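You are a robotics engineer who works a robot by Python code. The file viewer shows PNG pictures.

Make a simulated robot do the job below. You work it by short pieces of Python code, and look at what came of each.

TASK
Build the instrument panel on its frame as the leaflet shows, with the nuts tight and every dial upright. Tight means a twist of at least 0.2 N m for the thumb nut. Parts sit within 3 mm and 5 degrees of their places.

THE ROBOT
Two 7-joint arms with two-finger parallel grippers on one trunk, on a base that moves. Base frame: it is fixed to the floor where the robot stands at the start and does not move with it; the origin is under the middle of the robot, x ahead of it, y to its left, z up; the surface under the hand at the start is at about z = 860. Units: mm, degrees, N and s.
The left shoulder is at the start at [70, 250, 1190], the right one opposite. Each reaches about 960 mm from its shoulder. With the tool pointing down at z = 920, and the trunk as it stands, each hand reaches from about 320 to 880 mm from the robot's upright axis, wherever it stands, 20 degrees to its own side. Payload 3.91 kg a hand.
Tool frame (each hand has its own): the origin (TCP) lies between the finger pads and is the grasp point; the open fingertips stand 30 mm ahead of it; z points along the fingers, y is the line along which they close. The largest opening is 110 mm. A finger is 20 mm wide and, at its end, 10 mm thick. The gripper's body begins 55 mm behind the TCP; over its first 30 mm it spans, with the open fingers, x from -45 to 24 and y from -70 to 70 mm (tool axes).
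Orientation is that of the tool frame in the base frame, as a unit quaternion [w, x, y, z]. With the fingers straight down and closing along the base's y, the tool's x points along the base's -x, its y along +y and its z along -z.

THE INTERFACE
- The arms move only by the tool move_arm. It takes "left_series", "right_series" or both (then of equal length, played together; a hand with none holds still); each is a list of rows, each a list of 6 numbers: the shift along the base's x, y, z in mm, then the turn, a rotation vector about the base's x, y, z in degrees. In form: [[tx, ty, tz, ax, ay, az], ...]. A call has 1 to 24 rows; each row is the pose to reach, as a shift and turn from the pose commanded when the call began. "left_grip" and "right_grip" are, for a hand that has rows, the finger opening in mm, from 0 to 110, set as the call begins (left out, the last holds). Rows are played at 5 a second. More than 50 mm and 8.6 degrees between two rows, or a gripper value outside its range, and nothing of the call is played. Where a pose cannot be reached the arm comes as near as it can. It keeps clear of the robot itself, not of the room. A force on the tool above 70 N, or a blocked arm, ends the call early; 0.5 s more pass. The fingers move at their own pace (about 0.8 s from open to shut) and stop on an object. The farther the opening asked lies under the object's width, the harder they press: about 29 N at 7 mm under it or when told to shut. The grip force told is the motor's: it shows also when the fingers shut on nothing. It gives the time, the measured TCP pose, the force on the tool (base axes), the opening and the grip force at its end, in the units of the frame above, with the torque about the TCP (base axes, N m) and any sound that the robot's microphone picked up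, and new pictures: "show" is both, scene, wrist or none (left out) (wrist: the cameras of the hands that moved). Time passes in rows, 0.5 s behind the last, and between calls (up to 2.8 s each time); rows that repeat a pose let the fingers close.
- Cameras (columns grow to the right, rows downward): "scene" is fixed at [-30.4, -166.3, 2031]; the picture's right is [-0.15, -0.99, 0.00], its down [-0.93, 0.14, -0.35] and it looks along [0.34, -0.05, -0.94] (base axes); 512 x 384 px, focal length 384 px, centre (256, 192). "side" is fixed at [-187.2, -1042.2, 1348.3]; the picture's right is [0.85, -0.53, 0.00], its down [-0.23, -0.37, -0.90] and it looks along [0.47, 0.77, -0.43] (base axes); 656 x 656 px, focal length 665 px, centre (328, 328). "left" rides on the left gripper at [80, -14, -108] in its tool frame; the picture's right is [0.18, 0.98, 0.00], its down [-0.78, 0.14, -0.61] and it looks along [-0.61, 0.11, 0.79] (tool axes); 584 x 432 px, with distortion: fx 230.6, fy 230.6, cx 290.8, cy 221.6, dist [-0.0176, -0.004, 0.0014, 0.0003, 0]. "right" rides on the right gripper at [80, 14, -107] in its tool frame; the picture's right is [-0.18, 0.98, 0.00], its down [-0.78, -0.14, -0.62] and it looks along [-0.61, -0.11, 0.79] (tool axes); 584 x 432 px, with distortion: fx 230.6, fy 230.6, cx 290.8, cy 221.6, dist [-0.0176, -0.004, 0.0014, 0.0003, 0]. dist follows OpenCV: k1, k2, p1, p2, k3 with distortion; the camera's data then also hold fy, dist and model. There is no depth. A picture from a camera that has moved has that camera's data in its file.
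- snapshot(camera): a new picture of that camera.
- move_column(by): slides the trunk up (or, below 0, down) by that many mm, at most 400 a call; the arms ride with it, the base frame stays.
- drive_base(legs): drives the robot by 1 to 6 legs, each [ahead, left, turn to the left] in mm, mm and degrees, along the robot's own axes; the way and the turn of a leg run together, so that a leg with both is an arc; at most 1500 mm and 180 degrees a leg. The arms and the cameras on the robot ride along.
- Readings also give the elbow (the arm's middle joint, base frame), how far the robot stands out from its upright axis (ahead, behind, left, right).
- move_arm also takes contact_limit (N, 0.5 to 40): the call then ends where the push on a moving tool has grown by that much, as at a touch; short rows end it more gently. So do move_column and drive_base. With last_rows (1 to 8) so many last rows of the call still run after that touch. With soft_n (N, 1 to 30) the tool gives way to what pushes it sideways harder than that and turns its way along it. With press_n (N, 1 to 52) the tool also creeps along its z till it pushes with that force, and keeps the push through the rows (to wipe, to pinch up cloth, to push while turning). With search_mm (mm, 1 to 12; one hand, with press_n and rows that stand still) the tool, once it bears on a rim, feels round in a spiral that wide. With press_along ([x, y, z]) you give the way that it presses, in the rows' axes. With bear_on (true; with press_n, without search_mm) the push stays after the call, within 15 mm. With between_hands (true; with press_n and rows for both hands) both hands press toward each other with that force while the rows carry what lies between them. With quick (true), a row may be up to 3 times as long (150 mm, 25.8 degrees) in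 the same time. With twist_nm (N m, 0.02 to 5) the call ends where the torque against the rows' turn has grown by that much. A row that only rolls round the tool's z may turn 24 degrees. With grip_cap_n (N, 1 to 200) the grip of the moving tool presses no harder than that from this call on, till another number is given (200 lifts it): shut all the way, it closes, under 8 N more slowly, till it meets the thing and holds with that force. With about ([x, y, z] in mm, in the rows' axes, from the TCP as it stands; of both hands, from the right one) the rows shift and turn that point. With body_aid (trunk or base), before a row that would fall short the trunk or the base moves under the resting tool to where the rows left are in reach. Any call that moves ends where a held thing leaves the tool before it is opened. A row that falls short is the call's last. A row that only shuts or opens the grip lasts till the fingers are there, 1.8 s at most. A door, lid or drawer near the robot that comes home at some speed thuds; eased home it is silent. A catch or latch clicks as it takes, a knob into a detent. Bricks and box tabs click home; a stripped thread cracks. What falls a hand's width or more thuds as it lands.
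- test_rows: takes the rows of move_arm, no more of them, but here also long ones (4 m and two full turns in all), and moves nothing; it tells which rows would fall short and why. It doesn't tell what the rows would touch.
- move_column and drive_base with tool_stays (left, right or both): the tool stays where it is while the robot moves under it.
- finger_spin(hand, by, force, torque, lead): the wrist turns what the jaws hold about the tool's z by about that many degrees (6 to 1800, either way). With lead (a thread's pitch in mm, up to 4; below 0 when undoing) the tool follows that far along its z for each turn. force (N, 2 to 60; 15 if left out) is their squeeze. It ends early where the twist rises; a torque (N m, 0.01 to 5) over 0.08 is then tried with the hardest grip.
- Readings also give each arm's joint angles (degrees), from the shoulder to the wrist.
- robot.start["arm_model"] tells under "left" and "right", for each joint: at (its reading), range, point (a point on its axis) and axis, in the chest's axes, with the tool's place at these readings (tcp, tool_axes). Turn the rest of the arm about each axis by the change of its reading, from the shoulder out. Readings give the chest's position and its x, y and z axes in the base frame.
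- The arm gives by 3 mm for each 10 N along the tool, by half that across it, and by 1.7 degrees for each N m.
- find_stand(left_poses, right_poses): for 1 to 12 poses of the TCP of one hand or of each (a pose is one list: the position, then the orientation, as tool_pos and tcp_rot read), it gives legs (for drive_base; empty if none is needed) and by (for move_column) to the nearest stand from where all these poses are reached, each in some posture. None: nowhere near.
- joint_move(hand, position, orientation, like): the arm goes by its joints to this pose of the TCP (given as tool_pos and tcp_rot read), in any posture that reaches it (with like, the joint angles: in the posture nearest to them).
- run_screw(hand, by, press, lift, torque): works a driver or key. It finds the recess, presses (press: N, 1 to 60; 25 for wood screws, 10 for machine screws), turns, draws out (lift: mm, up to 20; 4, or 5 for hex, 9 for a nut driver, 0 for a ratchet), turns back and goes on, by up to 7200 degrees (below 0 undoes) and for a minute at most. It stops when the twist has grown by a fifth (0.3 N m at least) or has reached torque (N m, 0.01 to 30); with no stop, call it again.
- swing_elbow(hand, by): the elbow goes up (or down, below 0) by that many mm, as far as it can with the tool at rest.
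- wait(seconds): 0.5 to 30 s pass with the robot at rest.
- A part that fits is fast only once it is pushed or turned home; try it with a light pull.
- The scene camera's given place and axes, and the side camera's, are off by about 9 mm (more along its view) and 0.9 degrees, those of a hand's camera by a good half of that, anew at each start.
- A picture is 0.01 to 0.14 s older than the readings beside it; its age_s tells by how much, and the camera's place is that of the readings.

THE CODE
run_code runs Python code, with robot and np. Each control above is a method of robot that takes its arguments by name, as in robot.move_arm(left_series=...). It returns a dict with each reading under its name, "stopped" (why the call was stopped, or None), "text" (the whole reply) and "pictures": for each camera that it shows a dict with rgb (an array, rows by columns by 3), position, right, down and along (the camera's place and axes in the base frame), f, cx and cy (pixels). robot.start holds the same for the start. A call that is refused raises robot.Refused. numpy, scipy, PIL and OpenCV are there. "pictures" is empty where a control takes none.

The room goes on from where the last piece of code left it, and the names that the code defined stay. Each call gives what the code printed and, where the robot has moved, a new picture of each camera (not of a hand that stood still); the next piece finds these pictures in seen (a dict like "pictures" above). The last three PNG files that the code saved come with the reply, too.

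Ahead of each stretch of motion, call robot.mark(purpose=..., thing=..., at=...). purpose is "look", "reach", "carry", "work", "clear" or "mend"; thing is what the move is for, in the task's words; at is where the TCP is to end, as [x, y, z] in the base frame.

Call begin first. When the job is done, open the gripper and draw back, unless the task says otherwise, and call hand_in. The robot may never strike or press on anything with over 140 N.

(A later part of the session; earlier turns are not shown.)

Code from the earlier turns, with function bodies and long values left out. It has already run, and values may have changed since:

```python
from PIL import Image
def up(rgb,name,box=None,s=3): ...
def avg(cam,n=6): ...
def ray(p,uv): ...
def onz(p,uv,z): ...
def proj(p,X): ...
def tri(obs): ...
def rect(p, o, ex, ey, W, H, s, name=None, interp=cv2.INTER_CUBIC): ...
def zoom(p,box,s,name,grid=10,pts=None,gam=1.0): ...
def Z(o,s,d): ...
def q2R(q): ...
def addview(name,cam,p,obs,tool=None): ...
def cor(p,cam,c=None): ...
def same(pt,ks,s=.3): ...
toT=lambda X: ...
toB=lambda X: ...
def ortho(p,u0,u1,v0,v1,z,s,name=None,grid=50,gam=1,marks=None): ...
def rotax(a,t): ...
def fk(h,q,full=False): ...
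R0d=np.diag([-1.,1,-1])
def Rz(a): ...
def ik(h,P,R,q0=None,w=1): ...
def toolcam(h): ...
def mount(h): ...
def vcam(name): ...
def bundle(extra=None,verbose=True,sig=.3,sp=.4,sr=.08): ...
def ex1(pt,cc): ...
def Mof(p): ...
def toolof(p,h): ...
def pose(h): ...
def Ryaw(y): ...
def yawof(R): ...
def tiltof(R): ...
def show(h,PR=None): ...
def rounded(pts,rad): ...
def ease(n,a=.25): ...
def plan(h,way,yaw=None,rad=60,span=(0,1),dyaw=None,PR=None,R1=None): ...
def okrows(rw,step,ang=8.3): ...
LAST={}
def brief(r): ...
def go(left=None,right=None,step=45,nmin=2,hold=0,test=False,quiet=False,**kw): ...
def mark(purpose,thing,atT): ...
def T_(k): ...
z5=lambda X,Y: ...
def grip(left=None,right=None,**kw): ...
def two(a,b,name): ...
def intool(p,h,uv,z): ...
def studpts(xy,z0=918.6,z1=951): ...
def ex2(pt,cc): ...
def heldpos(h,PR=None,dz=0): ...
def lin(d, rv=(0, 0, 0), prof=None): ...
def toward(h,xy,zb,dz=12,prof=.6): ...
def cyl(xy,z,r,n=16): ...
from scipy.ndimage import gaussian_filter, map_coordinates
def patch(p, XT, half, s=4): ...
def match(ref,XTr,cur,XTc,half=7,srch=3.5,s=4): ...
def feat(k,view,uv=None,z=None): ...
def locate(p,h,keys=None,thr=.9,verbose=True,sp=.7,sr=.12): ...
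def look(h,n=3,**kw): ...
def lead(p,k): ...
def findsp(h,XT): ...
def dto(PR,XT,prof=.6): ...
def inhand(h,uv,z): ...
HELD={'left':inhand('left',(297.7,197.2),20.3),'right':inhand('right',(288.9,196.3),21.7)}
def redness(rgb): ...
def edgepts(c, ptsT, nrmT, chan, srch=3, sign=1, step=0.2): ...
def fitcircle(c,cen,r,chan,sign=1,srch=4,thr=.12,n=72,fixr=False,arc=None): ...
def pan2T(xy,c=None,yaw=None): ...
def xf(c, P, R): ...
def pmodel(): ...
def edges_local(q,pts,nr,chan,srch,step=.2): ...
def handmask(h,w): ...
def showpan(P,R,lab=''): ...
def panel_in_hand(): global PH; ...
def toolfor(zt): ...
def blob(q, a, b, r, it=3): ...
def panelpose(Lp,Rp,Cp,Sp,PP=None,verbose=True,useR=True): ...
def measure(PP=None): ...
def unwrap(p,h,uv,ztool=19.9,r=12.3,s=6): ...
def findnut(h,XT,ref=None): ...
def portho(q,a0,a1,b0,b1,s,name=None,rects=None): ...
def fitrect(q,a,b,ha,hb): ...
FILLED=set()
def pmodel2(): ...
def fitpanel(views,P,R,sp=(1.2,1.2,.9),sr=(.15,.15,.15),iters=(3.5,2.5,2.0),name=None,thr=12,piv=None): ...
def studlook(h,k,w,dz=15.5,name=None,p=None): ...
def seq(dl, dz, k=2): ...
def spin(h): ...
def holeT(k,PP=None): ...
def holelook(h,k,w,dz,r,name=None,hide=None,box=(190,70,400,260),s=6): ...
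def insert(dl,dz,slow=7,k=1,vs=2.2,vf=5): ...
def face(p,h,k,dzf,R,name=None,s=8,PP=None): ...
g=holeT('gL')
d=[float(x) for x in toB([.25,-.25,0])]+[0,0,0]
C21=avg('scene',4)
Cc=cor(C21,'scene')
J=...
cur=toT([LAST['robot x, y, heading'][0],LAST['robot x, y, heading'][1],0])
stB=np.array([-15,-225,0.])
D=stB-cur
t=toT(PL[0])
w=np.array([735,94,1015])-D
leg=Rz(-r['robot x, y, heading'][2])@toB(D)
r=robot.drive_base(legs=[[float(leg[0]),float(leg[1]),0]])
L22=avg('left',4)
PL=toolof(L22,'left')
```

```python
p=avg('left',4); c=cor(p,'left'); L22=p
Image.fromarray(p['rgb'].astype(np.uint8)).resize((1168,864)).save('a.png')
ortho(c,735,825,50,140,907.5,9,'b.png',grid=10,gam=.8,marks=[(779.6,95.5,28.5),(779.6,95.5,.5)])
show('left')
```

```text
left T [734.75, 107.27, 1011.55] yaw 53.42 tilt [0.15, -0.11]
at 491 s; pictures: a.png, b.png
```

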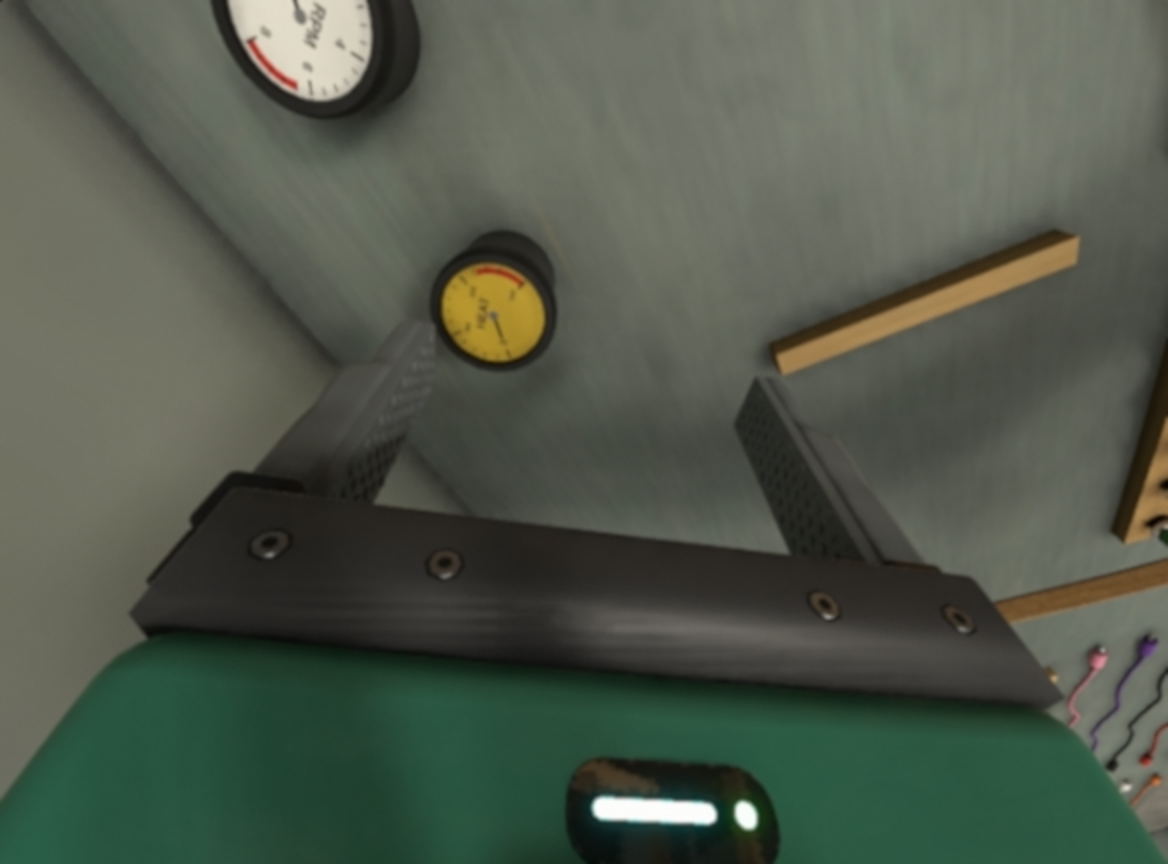

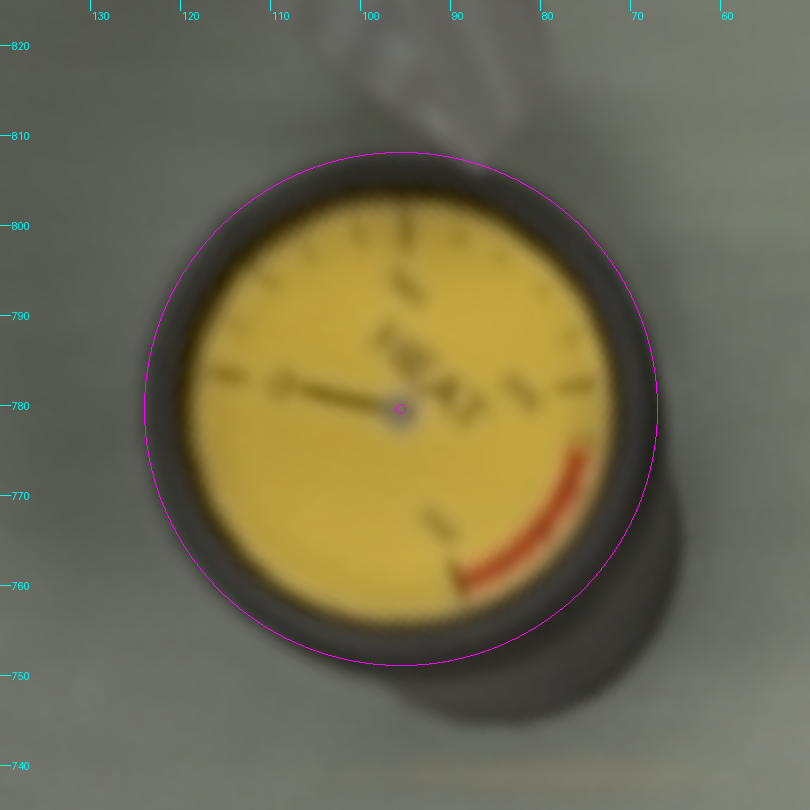

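```python
pts=cyl((779.6,95.5),909,28.5,36)+cyl((779.6,95.5),897,28.5,36)+cyl((779.6,95.5),858,26,36)
a=zoom(p,(200,105,295,195),9,None,10,None,gam=.45)
b=zoom(p,(200,105,295,195),9,None,10,proj(c,pts),gam=.45)
two(a,b,'a.png')
pts=cyl((780,-21),909,28.5,36)+cyl((780,-21),897,28.5,36)+cyl((780,-21),858,26,36)
a=zoom(p,(130,0,225,70),9,None,10,None,gam=.45)
b=zoom(p,(130,0,225,70),9,None,10,proj(c,pts),gam=.45)
two(a,b,'b.png')
```

```text
at 491 s; pictures: a.png, b.png
```

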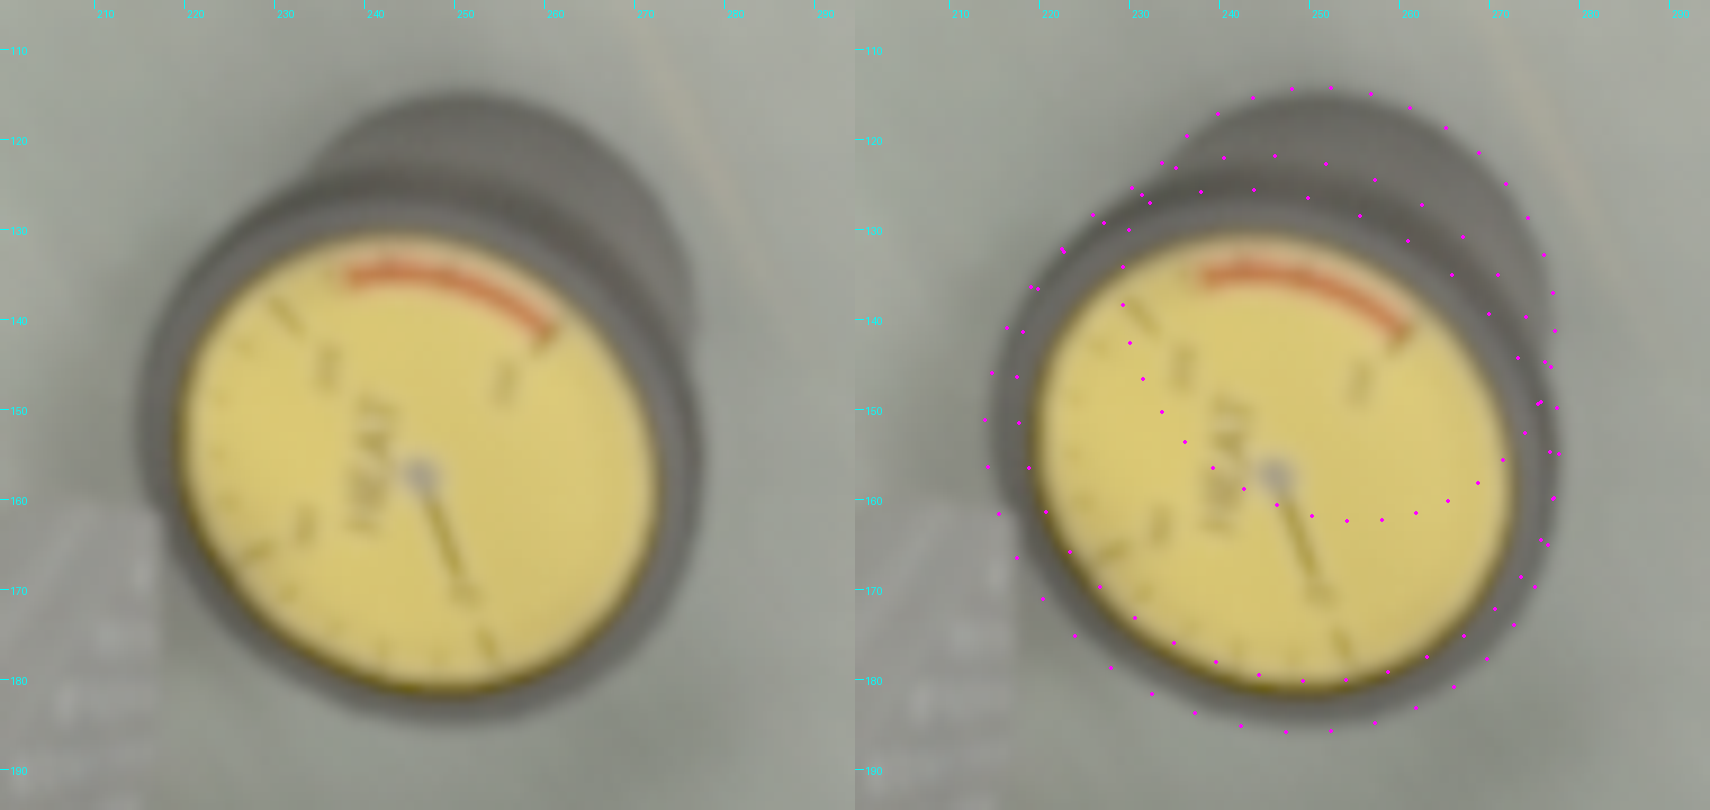

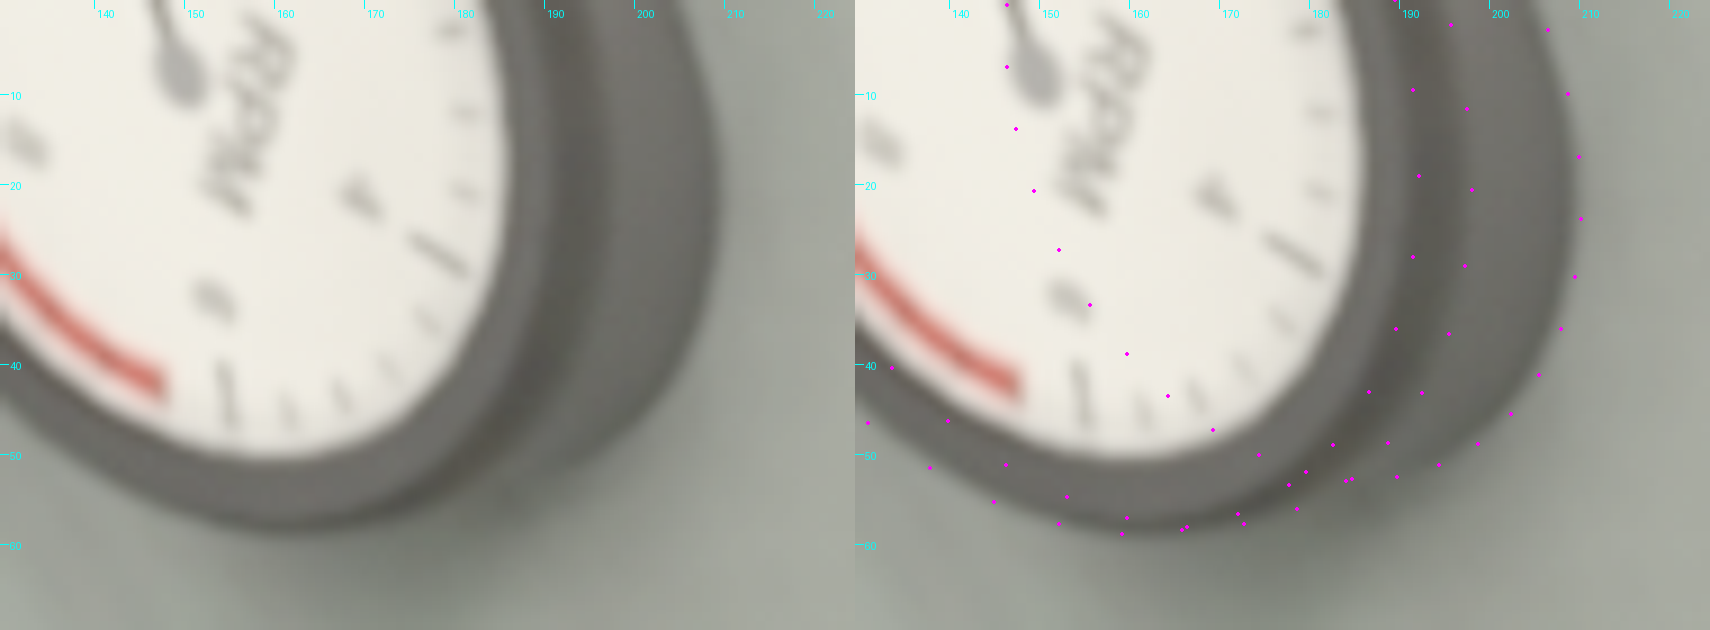

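```python
mark('reach','yellow small dial (HEAT)',[779.6,95.5,930])
go(left=plan('left',[[779.6,95.5,975],[779.6,95.5,947]],yaw=50,rad=25),left_grip=74,step=30,nmin=5)
p=avg('left',3); c=cor(p,'left'); PR=toolof(p,'left'); show('left',PR)
a=c['rgb'].astype(float); ch=-(a[...,0]+a[...,1]-a[...,2])/255
print(fitcircle(c,[779.6,95.5,908],24,ch,1))
ortho(c,735,825,50,140,907.5,8,'b.png',grid=10,gam=.8,marks=[(779.6,95.5,28),(779.6,95.5,.5)])
```

```text
rows 5
t=492.6 stopped=None
 left T[782.   93.4 947.3] yaw 49.9 F(T)[-0.5  0.1 -0.1] M(T)[0.01, -0.04, 0.01] w 74.3 g 0.1 q[82, 26, -81, 46, -99, 88, -111]
 right T[ 374.8 -637.  1062. ] yaw -44.5 F(T)[0.2 0.2 0.6] M(T)[0.03, 0.01, 0.01] w 100.6 g 0.1 q[81, 90, -72, 131, -84, 96, -94]
 left joints allow a turn about the tool's z of: [60.0, -280.0]
left T [781.54, 91.59, 946.82] yaw 49.98 tilt [-0.02, 0.03]
(array([778.8,  94.3, 908. ]), np.float64(23.09241440385645), 72, 0.04281976408727317)
at 493 s; pictures: scene, right, left, side, b.png
```

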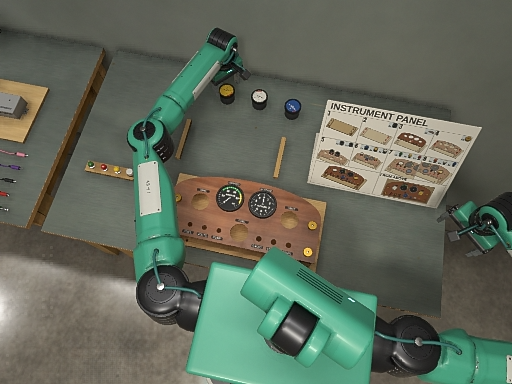

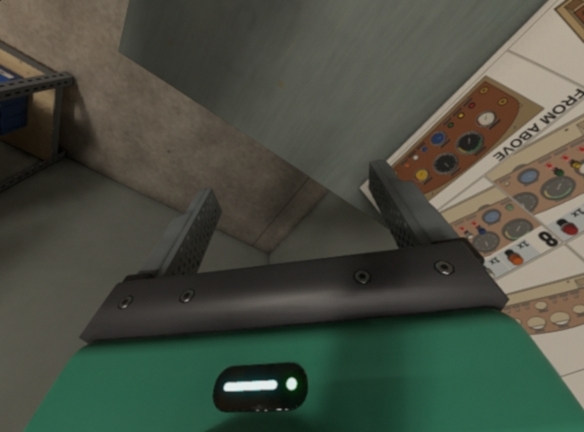

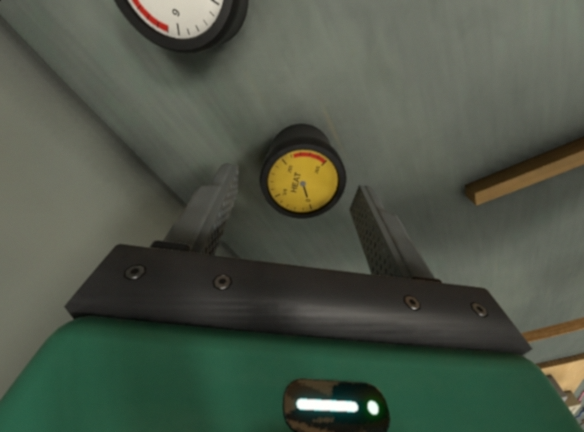

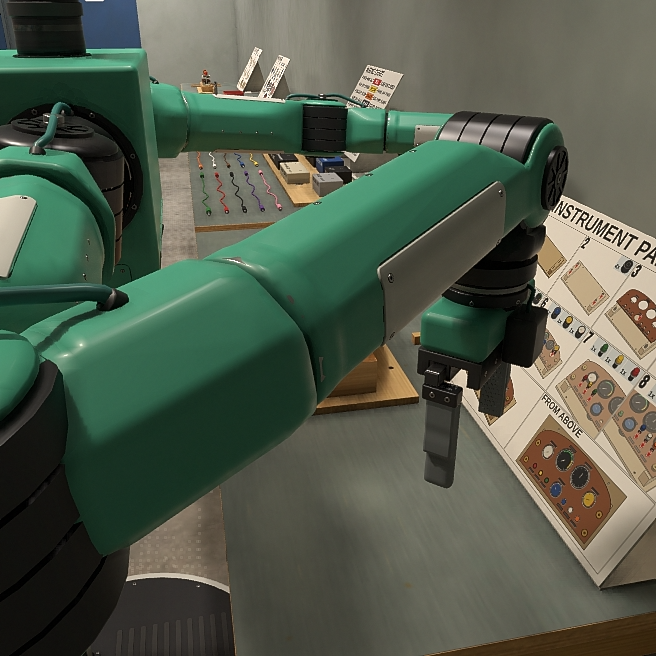

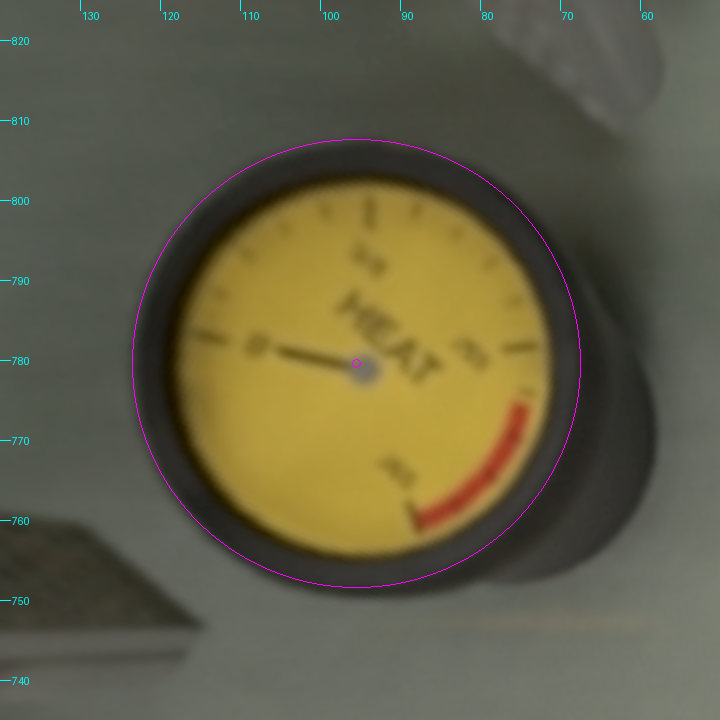

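```python
go(left=lin([-2.4,2.4,-17],prof=.6),nmin=4,step=10)
grip(left=0)
p=avg('left',3); c=cor(p,'left'); PR=toolof(p,'left'); show('left',PR)
def dialfit(p,h,cen,ch,r=23.1):
    c=cor(p,h); return fitcircle(c,cen,r,ch,1)
a=c['rgb'].astype(float); ch=-(a[...,0]+a[...,1]-a[...,2])/255
f=fitcircle(c,[778.8,94.3,908],23.1,ch,1); print(f)
def polar(c,cen,r0=17.5,r1=21,name=None):
    an=np.arange(0,360,.25); rr=np.linspace(r0,r1,8)
    X=np.array(cen)[None,None,:]+rr[None,:,None]*np.stack([np.cos(np.radians(an)),-np.sin(np.radians(an)),0*an],1)[:,None,:]
    uv=proj(c,toB(X.reshape(-1,3))).reshape(len(an),len(rr),2)
    g=c['rgb'].astype(float).sum(2); v=map_coordinates(g,[uv[...,1],uv[...,0]],order=3).mean(1)
    from scipy.ndimage import gaussian_filter1d as gf
    d=gf(v,3,mode='wrap')-gf(v,24,mode='wrap')
    out=[]
    for sg in (-1,1):
        e=d*sg; idx=[i for i in range(len(an)) if e[i]>e[i-1] and e[i]>=e[(i+1)%len(an)] and e[i]>.3*e.max()]
        out.append([(float(an[i]),int(e[i])) for i in idx])
    return out
print(polar(c,f[0])[0])
ortho(c,735,825,50,140,908,8,'b.png',grid=10,gam=.8,marks=[(f[0][0],f[0][1],28),(f[0][0],f[0][1],.5)])
```

```text
rows 4
t=493.9 stopped=None
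 left T[780.7  96.7 929.5] yaw 50.0 F(T)[-0.4 -1.1 -0.3] M(T)[-0.02, 0.0, -0.03] w 74.3 g 0.1 q[80, 27, -81, 46, -99, 87, -112]
 right T[ 375.  -637.1 1061.9] yaw -44.5 F(T)[-0.2  0.8 -0.2] M(T)[-0.02, -0.01, 0.0] w 100.6 g 0.0 q[81, 90, -72, 131, -84, 96, -94]
 left joints allow a turn about the tool's z of: [60.0, -280.0]
t=494.8 stopped=None
 left T[780.7  96.5 929.3] yaw 49.9 F(T)[-0.4 -0.1  0.8] M(T)[-0.02, 0.02, 0.01] w 56.9 g 28.8 q[80, 26, -82, 45, -99, 87, -112]
 right T[ 375.  -637.2 1061.8] yaw -44.5 F(T)[0.1 0.  0. ] M(T)[-0.01, -0.0, 0.0] w 100.6 g 0.1 q[81, 90, -72, 131, -84, 96, -94]
 left joints allow a turn about the tool's z of: [60.0, -280.0]
left T [779.21, 94.64, 929.26] yaw 49.81 tilt [-0.29, 0.3]
(array([778.7,  94.5, 908. ]), np.float64(23.173735975511686), 72, 0.04702337267428369)
[(2.5, 47), (82.25, 63), (161.5, 66), (282.25, 39)]
at 495 s; pictures: scene, left, side, b.png
```

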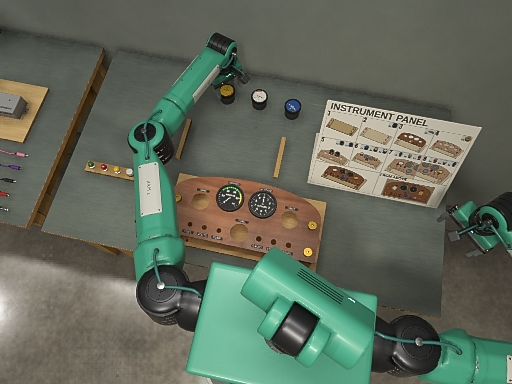

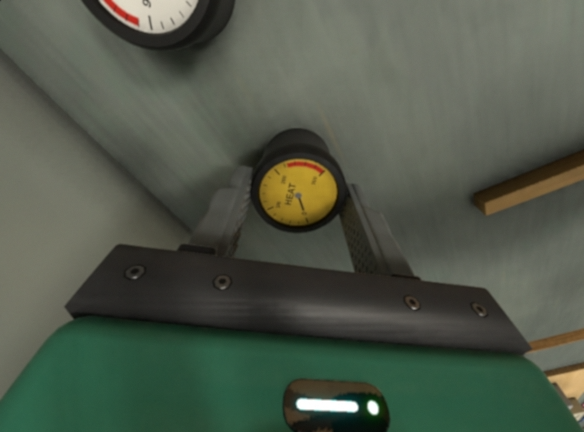

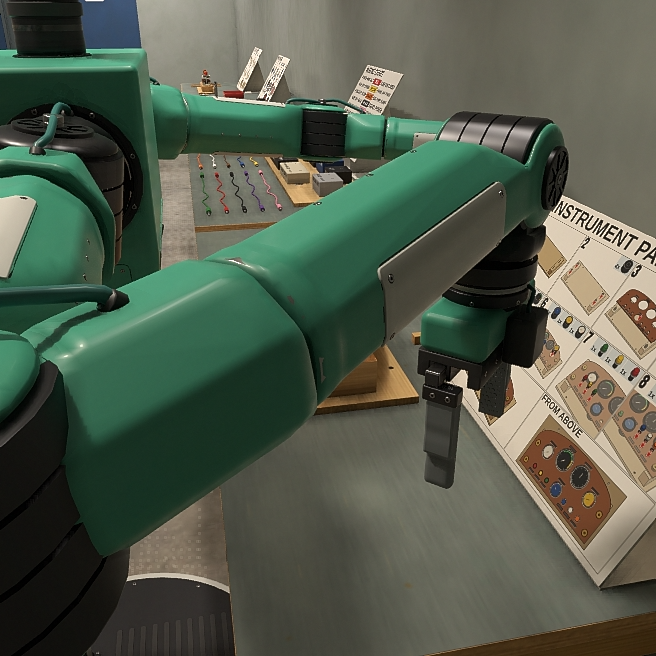

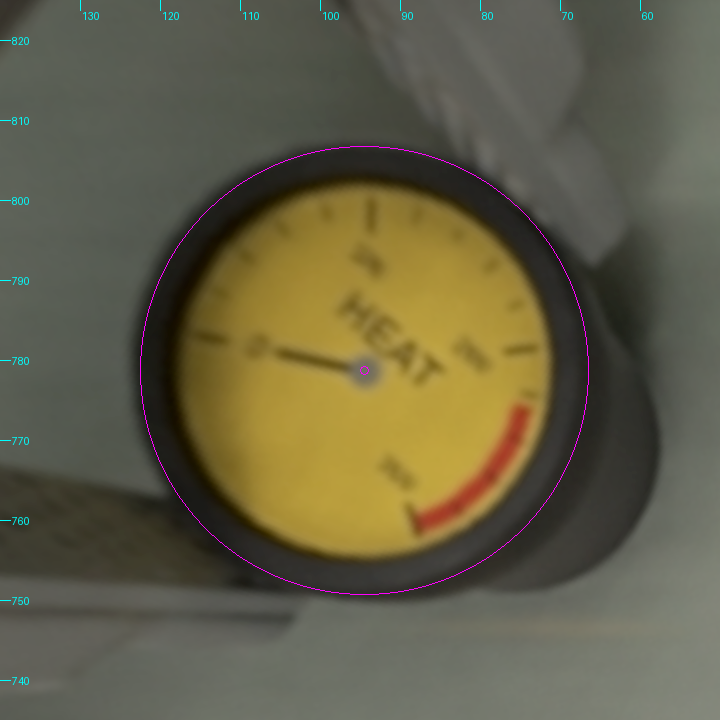

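```python
HELD['left']=PR[1].T@(toB([f[0][0],f[0][1],909])-PR[0]); print(HELD['left'])
YT=yawof(PR[1])+42.1-.19; print(YT)
s=holeT('sY'); off=toT(Ryaw(YT)@(HELD['left']+[0,0,51])); print(s,off)
G=s-off; print('TCP with bottom at panel top',G)
pl=plan('left',[[779,94.6,1005],[640,0,1052],[G[0],G[1],1052],[G[0],G[1],G[2]+13]],yaw=YT,rad=45,span=(.15,.85))
t=go(left=pl,test=True,step=42)
```

```text
[ 0.5  0.2 20.3]
91.72163739798236
[ 357.7 -200.4  939.2] [ -0.1  -0.5 -71.3]
TCP with bottom at panel top [ 357.9 -199.8 1010.5]
18 every row is in reach
at 495 s; pictures: scene, side
```

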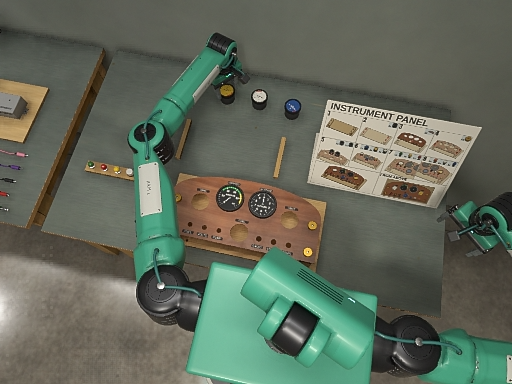

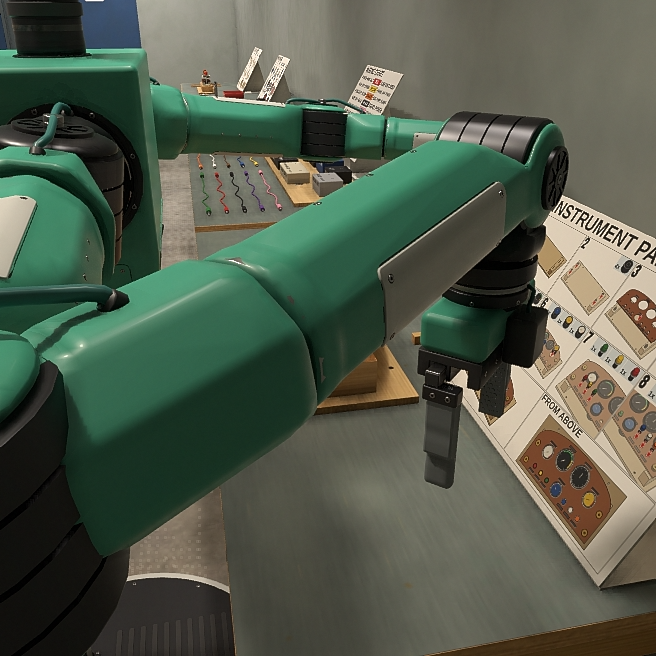

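```python
rows=pl(18); last=list(rows[-1]); deep=list(last); deep[2]-=55
t=robot.test_rows(left_series=rows+[deep]); print(t['text'])
if 'every row is in reach' in t['text']:
    mark('carry','yellow small dial (HEAT)',[G[0],G[1],971.5])
    go(left=pl,step=42)
    p,PR,e,im=holelook('left','sY',57,51,26,'a.png')
```

```text
every row is in reach
rows 18
t=499.0 stopped=None
 left T[ 359.  -198.3 1024.3] yaw 91.8 F(T)[ 0.  -0.1 -1. ] M(T)[-0.01, -0.01, 0.0] w 56.9 g 29.8 q[85, 22, -84, 128, -91, 96, 18]
 right T[ 375.  -637.4 1061.8] yaw -44.5 F(T)[-0.1  0.1 -1.1] M(T)[0.02, -0.02, -0.03] w 100.6 g 0.0 q[81, 90, -72, 131, -84, 96, -94]
 left joints allow a turn about the tool's z of: [190.0, -150.0]
panel fit [-1.63, -0.27, -1.58, -0.05, -0.03, -0.08] n 133 med px 0.20 bias [-0.09, 0.22]
left sY hole [356.11, -200.66, 937.64] held-hole [2.19, 0.77, 14.29] yaw 91.7 tilt [0.18, -0.11]
at 499 s; pictures: scene, left, side, a.png
```

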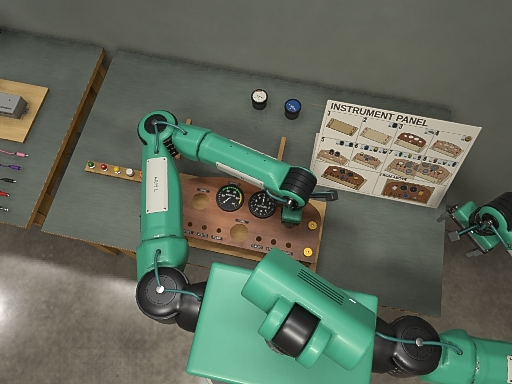

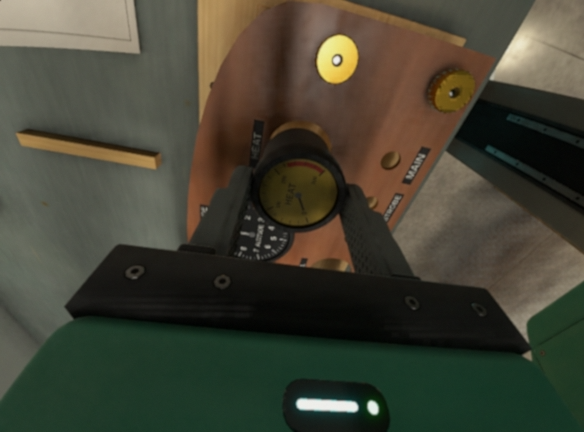

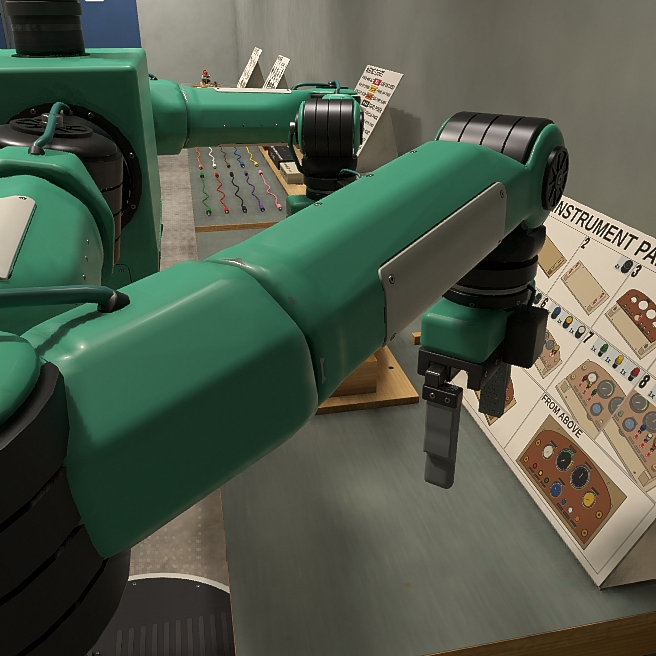

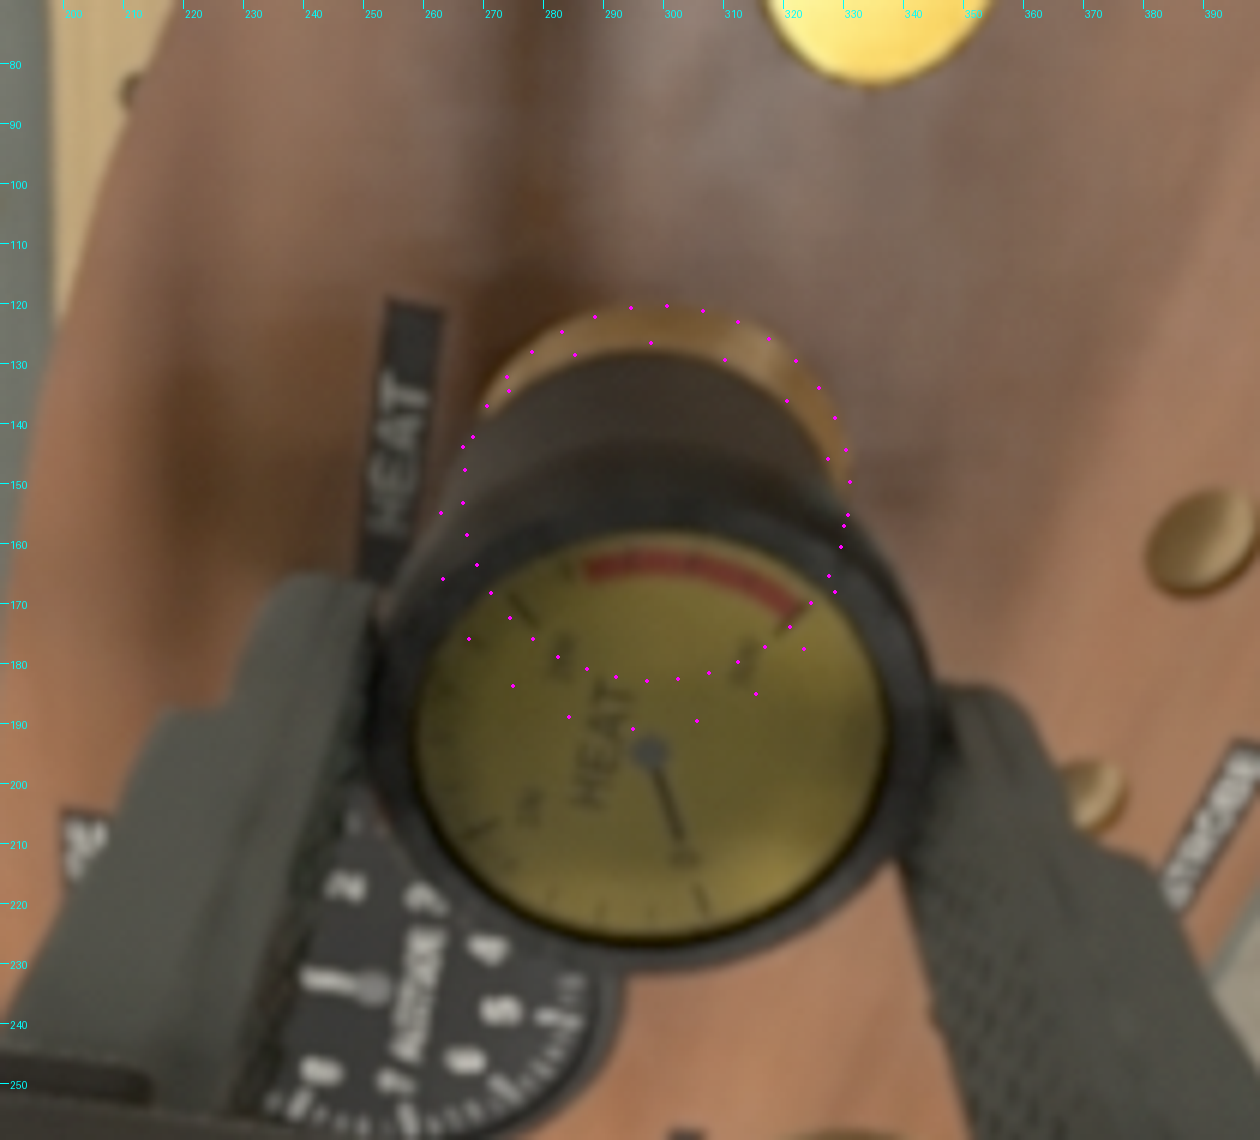

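```python
go(left=lin([-e[0]*.8,-e[1]*.8,-(e[2]-3.5)],prof=.7),nmin=3,step=8,quiet=True)
p,PR,e,im=holelook('left','sY',57,51,25.2,'a.png')
```

```text
panel fit [-0.95, 1.28, 0.18, -0.06, 0.02, -0.13] n 111 med px 0.14 bias [-0.08, 0.24]
left sY hole [356.74, -199.14, 939.4] held-hole [0.23, -0.47, 2.86] yaw 91.7 tilt [0.04, -0.05]
at 500 s; pictures: scene, left, side, a.png
```

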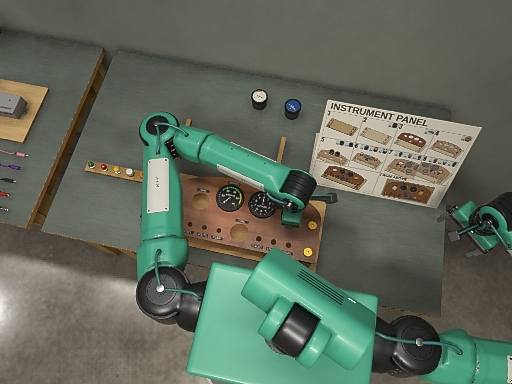

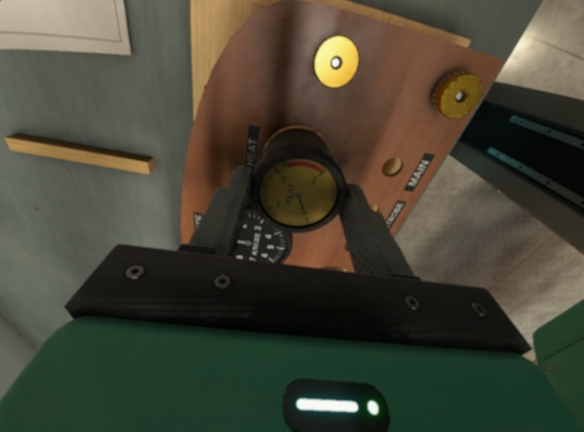

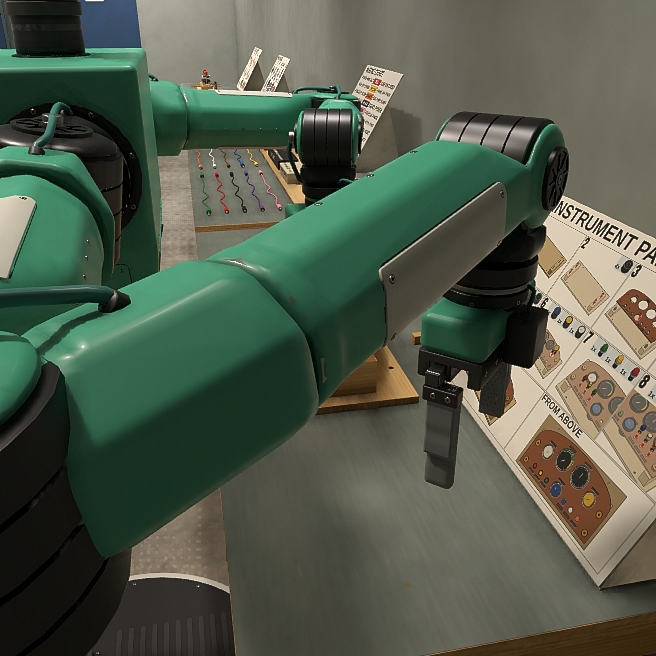

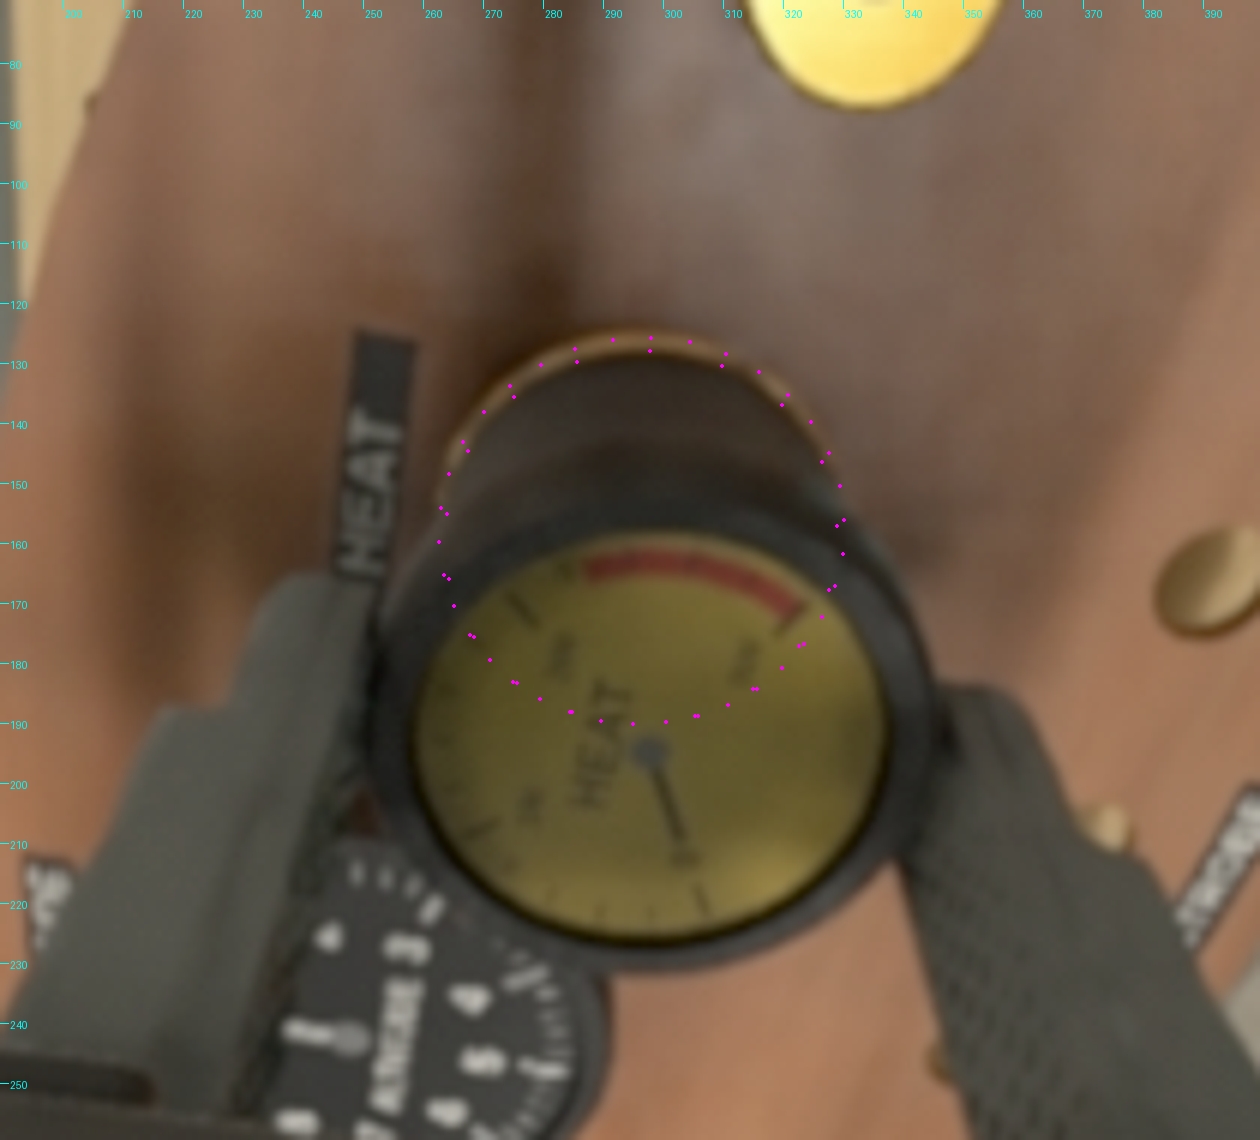

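```python
z0=toT(PR[0])[2]
r=robot.move_arm(left_series=insert(-e[:2]*.5,e[2]+39+1.5),contact_limit=8); brief(r)
zz=toT(pose('left')[0])[2]; print('went',z0-zz)
if z0-zz>38:
    r=robot.move_arm(left_series=[[0]*6]*2,press_n=12); brief(r)
p=avg('left',3); c=cor(p,'left'); PR=toolof(p,'left'); show('left',PR); print(heldpos('left',PR))
im=face(p,'left','sY',10.7,45,'a.png')
print(polar(c,heldpos('left',PR)-[0,0,1])[0])
```

```text
t=502.8 stopped=None
 left T[ 357.1 -198.5  971.3] yaw 91.8 F(T)[2.7 0.7 1.9] M(T)[0.0, 0.12, -0.01] w 56.9 g 28.5 q[81, 22, -89, 128, -99, 93, 17]
 right T[ 375.1 -637.3 1061.8] yaw -44.5 F(T)[-0.8 -1.7  0.6] M(T)[-0.05, -0.02, -0.02] w 100.6 g 0.1 q[81, 90, -72, 131, -84, 96, -94]
 left joints allow a turn about the tool's z of: [190.0, -160.0]
went 42.19513484723643
t=503.4 stopped=None
 left T[ 357.1 -198.5  971.3] yaw 91.8 F(T)[ 1.2  1.3 11.8] M(T)[0.09, 0.17, -0.03] w 56.9 g 29.1 q[81, 22, -89, 128, -99, 93, 17]
 right T[ 374.8 -637.3 1061.8] yaw -44.5 F(T)[-0.6 -0.1 -0.7] M(T)[0.06, -0.04, 0.01] w 100.6 g 0.1 q[81, 90, -72, 131, -84, 96, -94]
 left joints allow a turn about the tool's z of: [190.0, -160.0]
left T [356.24, -199.65, 971.24] yaw 91.62 tilt [0.06, -0.03]
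[ 356.1 -200.2  951. ]
[(40.5, 19), (119.5, 27), (240.25, 31), (272.25, 11), (320.75, 18)]
at 503 s; pictures: scene, left, side, a.png
```

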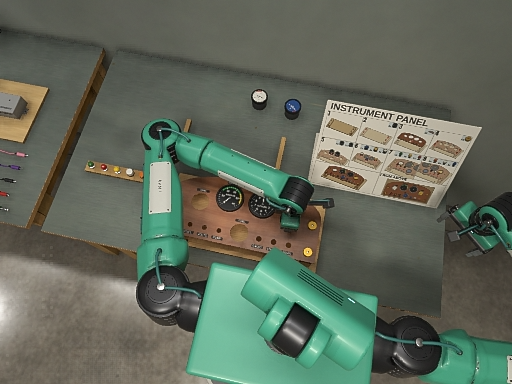

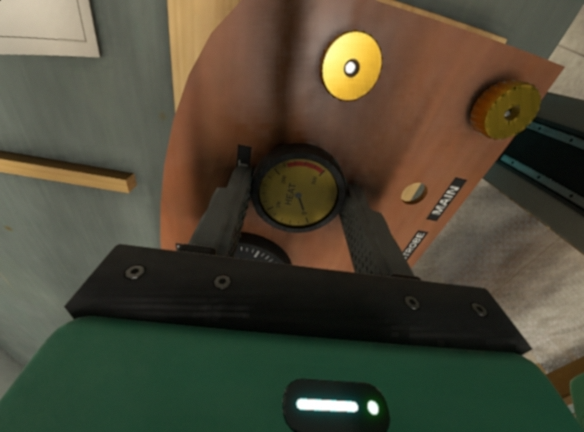

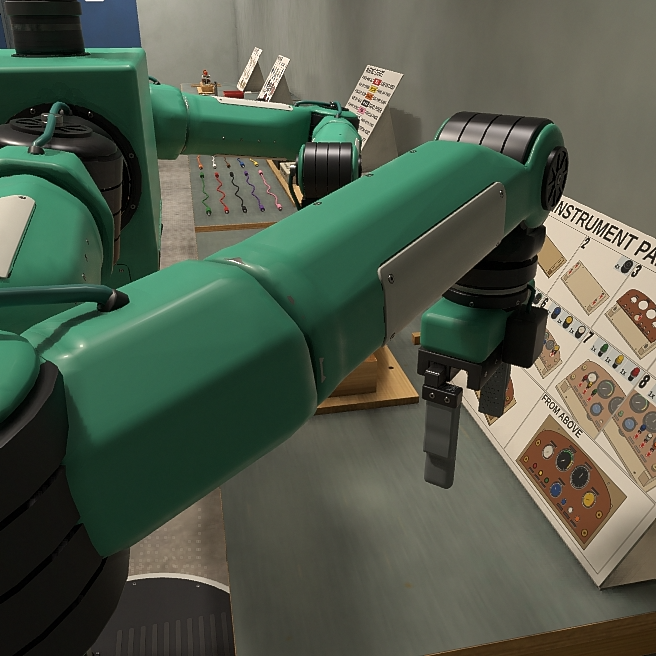

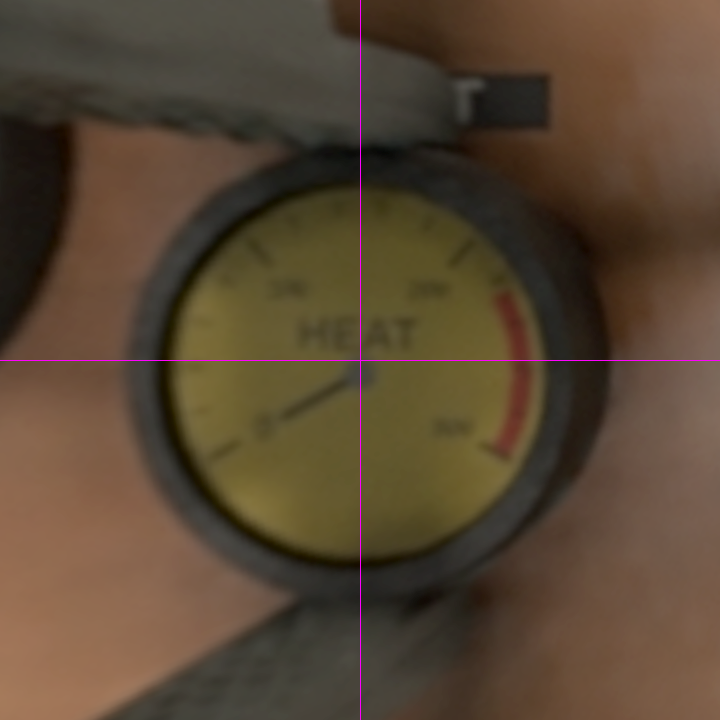

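```python
FILLED.add('sY')
P0=toT(pose('left')[0])
pl=lead(plan('left',[[P0[0],P0[1],1025],[740,-35,1010],[779.5,-22,985],[779.5,-22,948]],yaw=135,rad=35,span=(.12,.85)),3)
t=go(left=pl,test=True,nmin=6,step=45)
if 'every row is in reach' in t['text']:
    mark('reach','white small dial (RPM)',[779.5,-22,930])
    go(left=pl,nmin=6,step=45,left_grip=74)
    p=avg('left',3); c=cor(p,'left'); PR=toolof(p,'left'); show('left',PR)
    a=c['rgb'].astype(float); ch=-a.sum(2)/765
    f=fitcircle(c,[779.5,-22,908],23.1,ch,1,srch=5); print(f)
    print(polar(c,f[0])[0])
    ortho(c,735,825,-67,23,908,8,'b.png',grid=10,gam=.8,marks=[(f[0][0],f[0][1],28),(f[0][0],f[0][1],.5)])
```

```text
18 every row is in reach
rows 18
t=508.1 stopped=None
 left T[780.1 -23.5 942.2] yaw 135.2 F(T)[-0.6 -0.  -0.2] M(T)[0.03, -0.03, 0.01] w 74.2 g 0.1 q[82, 18, -84, 47, -98, 87, -16]
 right T[ 375.1 -637.  1061.8] yaw -44.5 F(T)[-0.3 -0.2 -0.2] M(T)[-0.01, -0.03, -0.02] w 100.6 g 0.1 q[81, 90, -72, 131, -84, 96, -94]
 left joints allow a turn about the tool's z of: [150.0, -190.0]
left T [779.91, -23.8, 942.55] yaw 135.34 tilt [0.24, 0.28]
(array([778.9, -20.9, 908. ]), np.float64(23.143202645723935), 61, 0.05278109958009125)
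[(10.0, 61), (110.0, 60), (148.75, 24), (174.75, 74), (188.25, 24), (240.75, 78), (279.75, 26), (305.75, 60), (321.5, 29)]
at 508 s; pictures: scene, left, side, b.png
```

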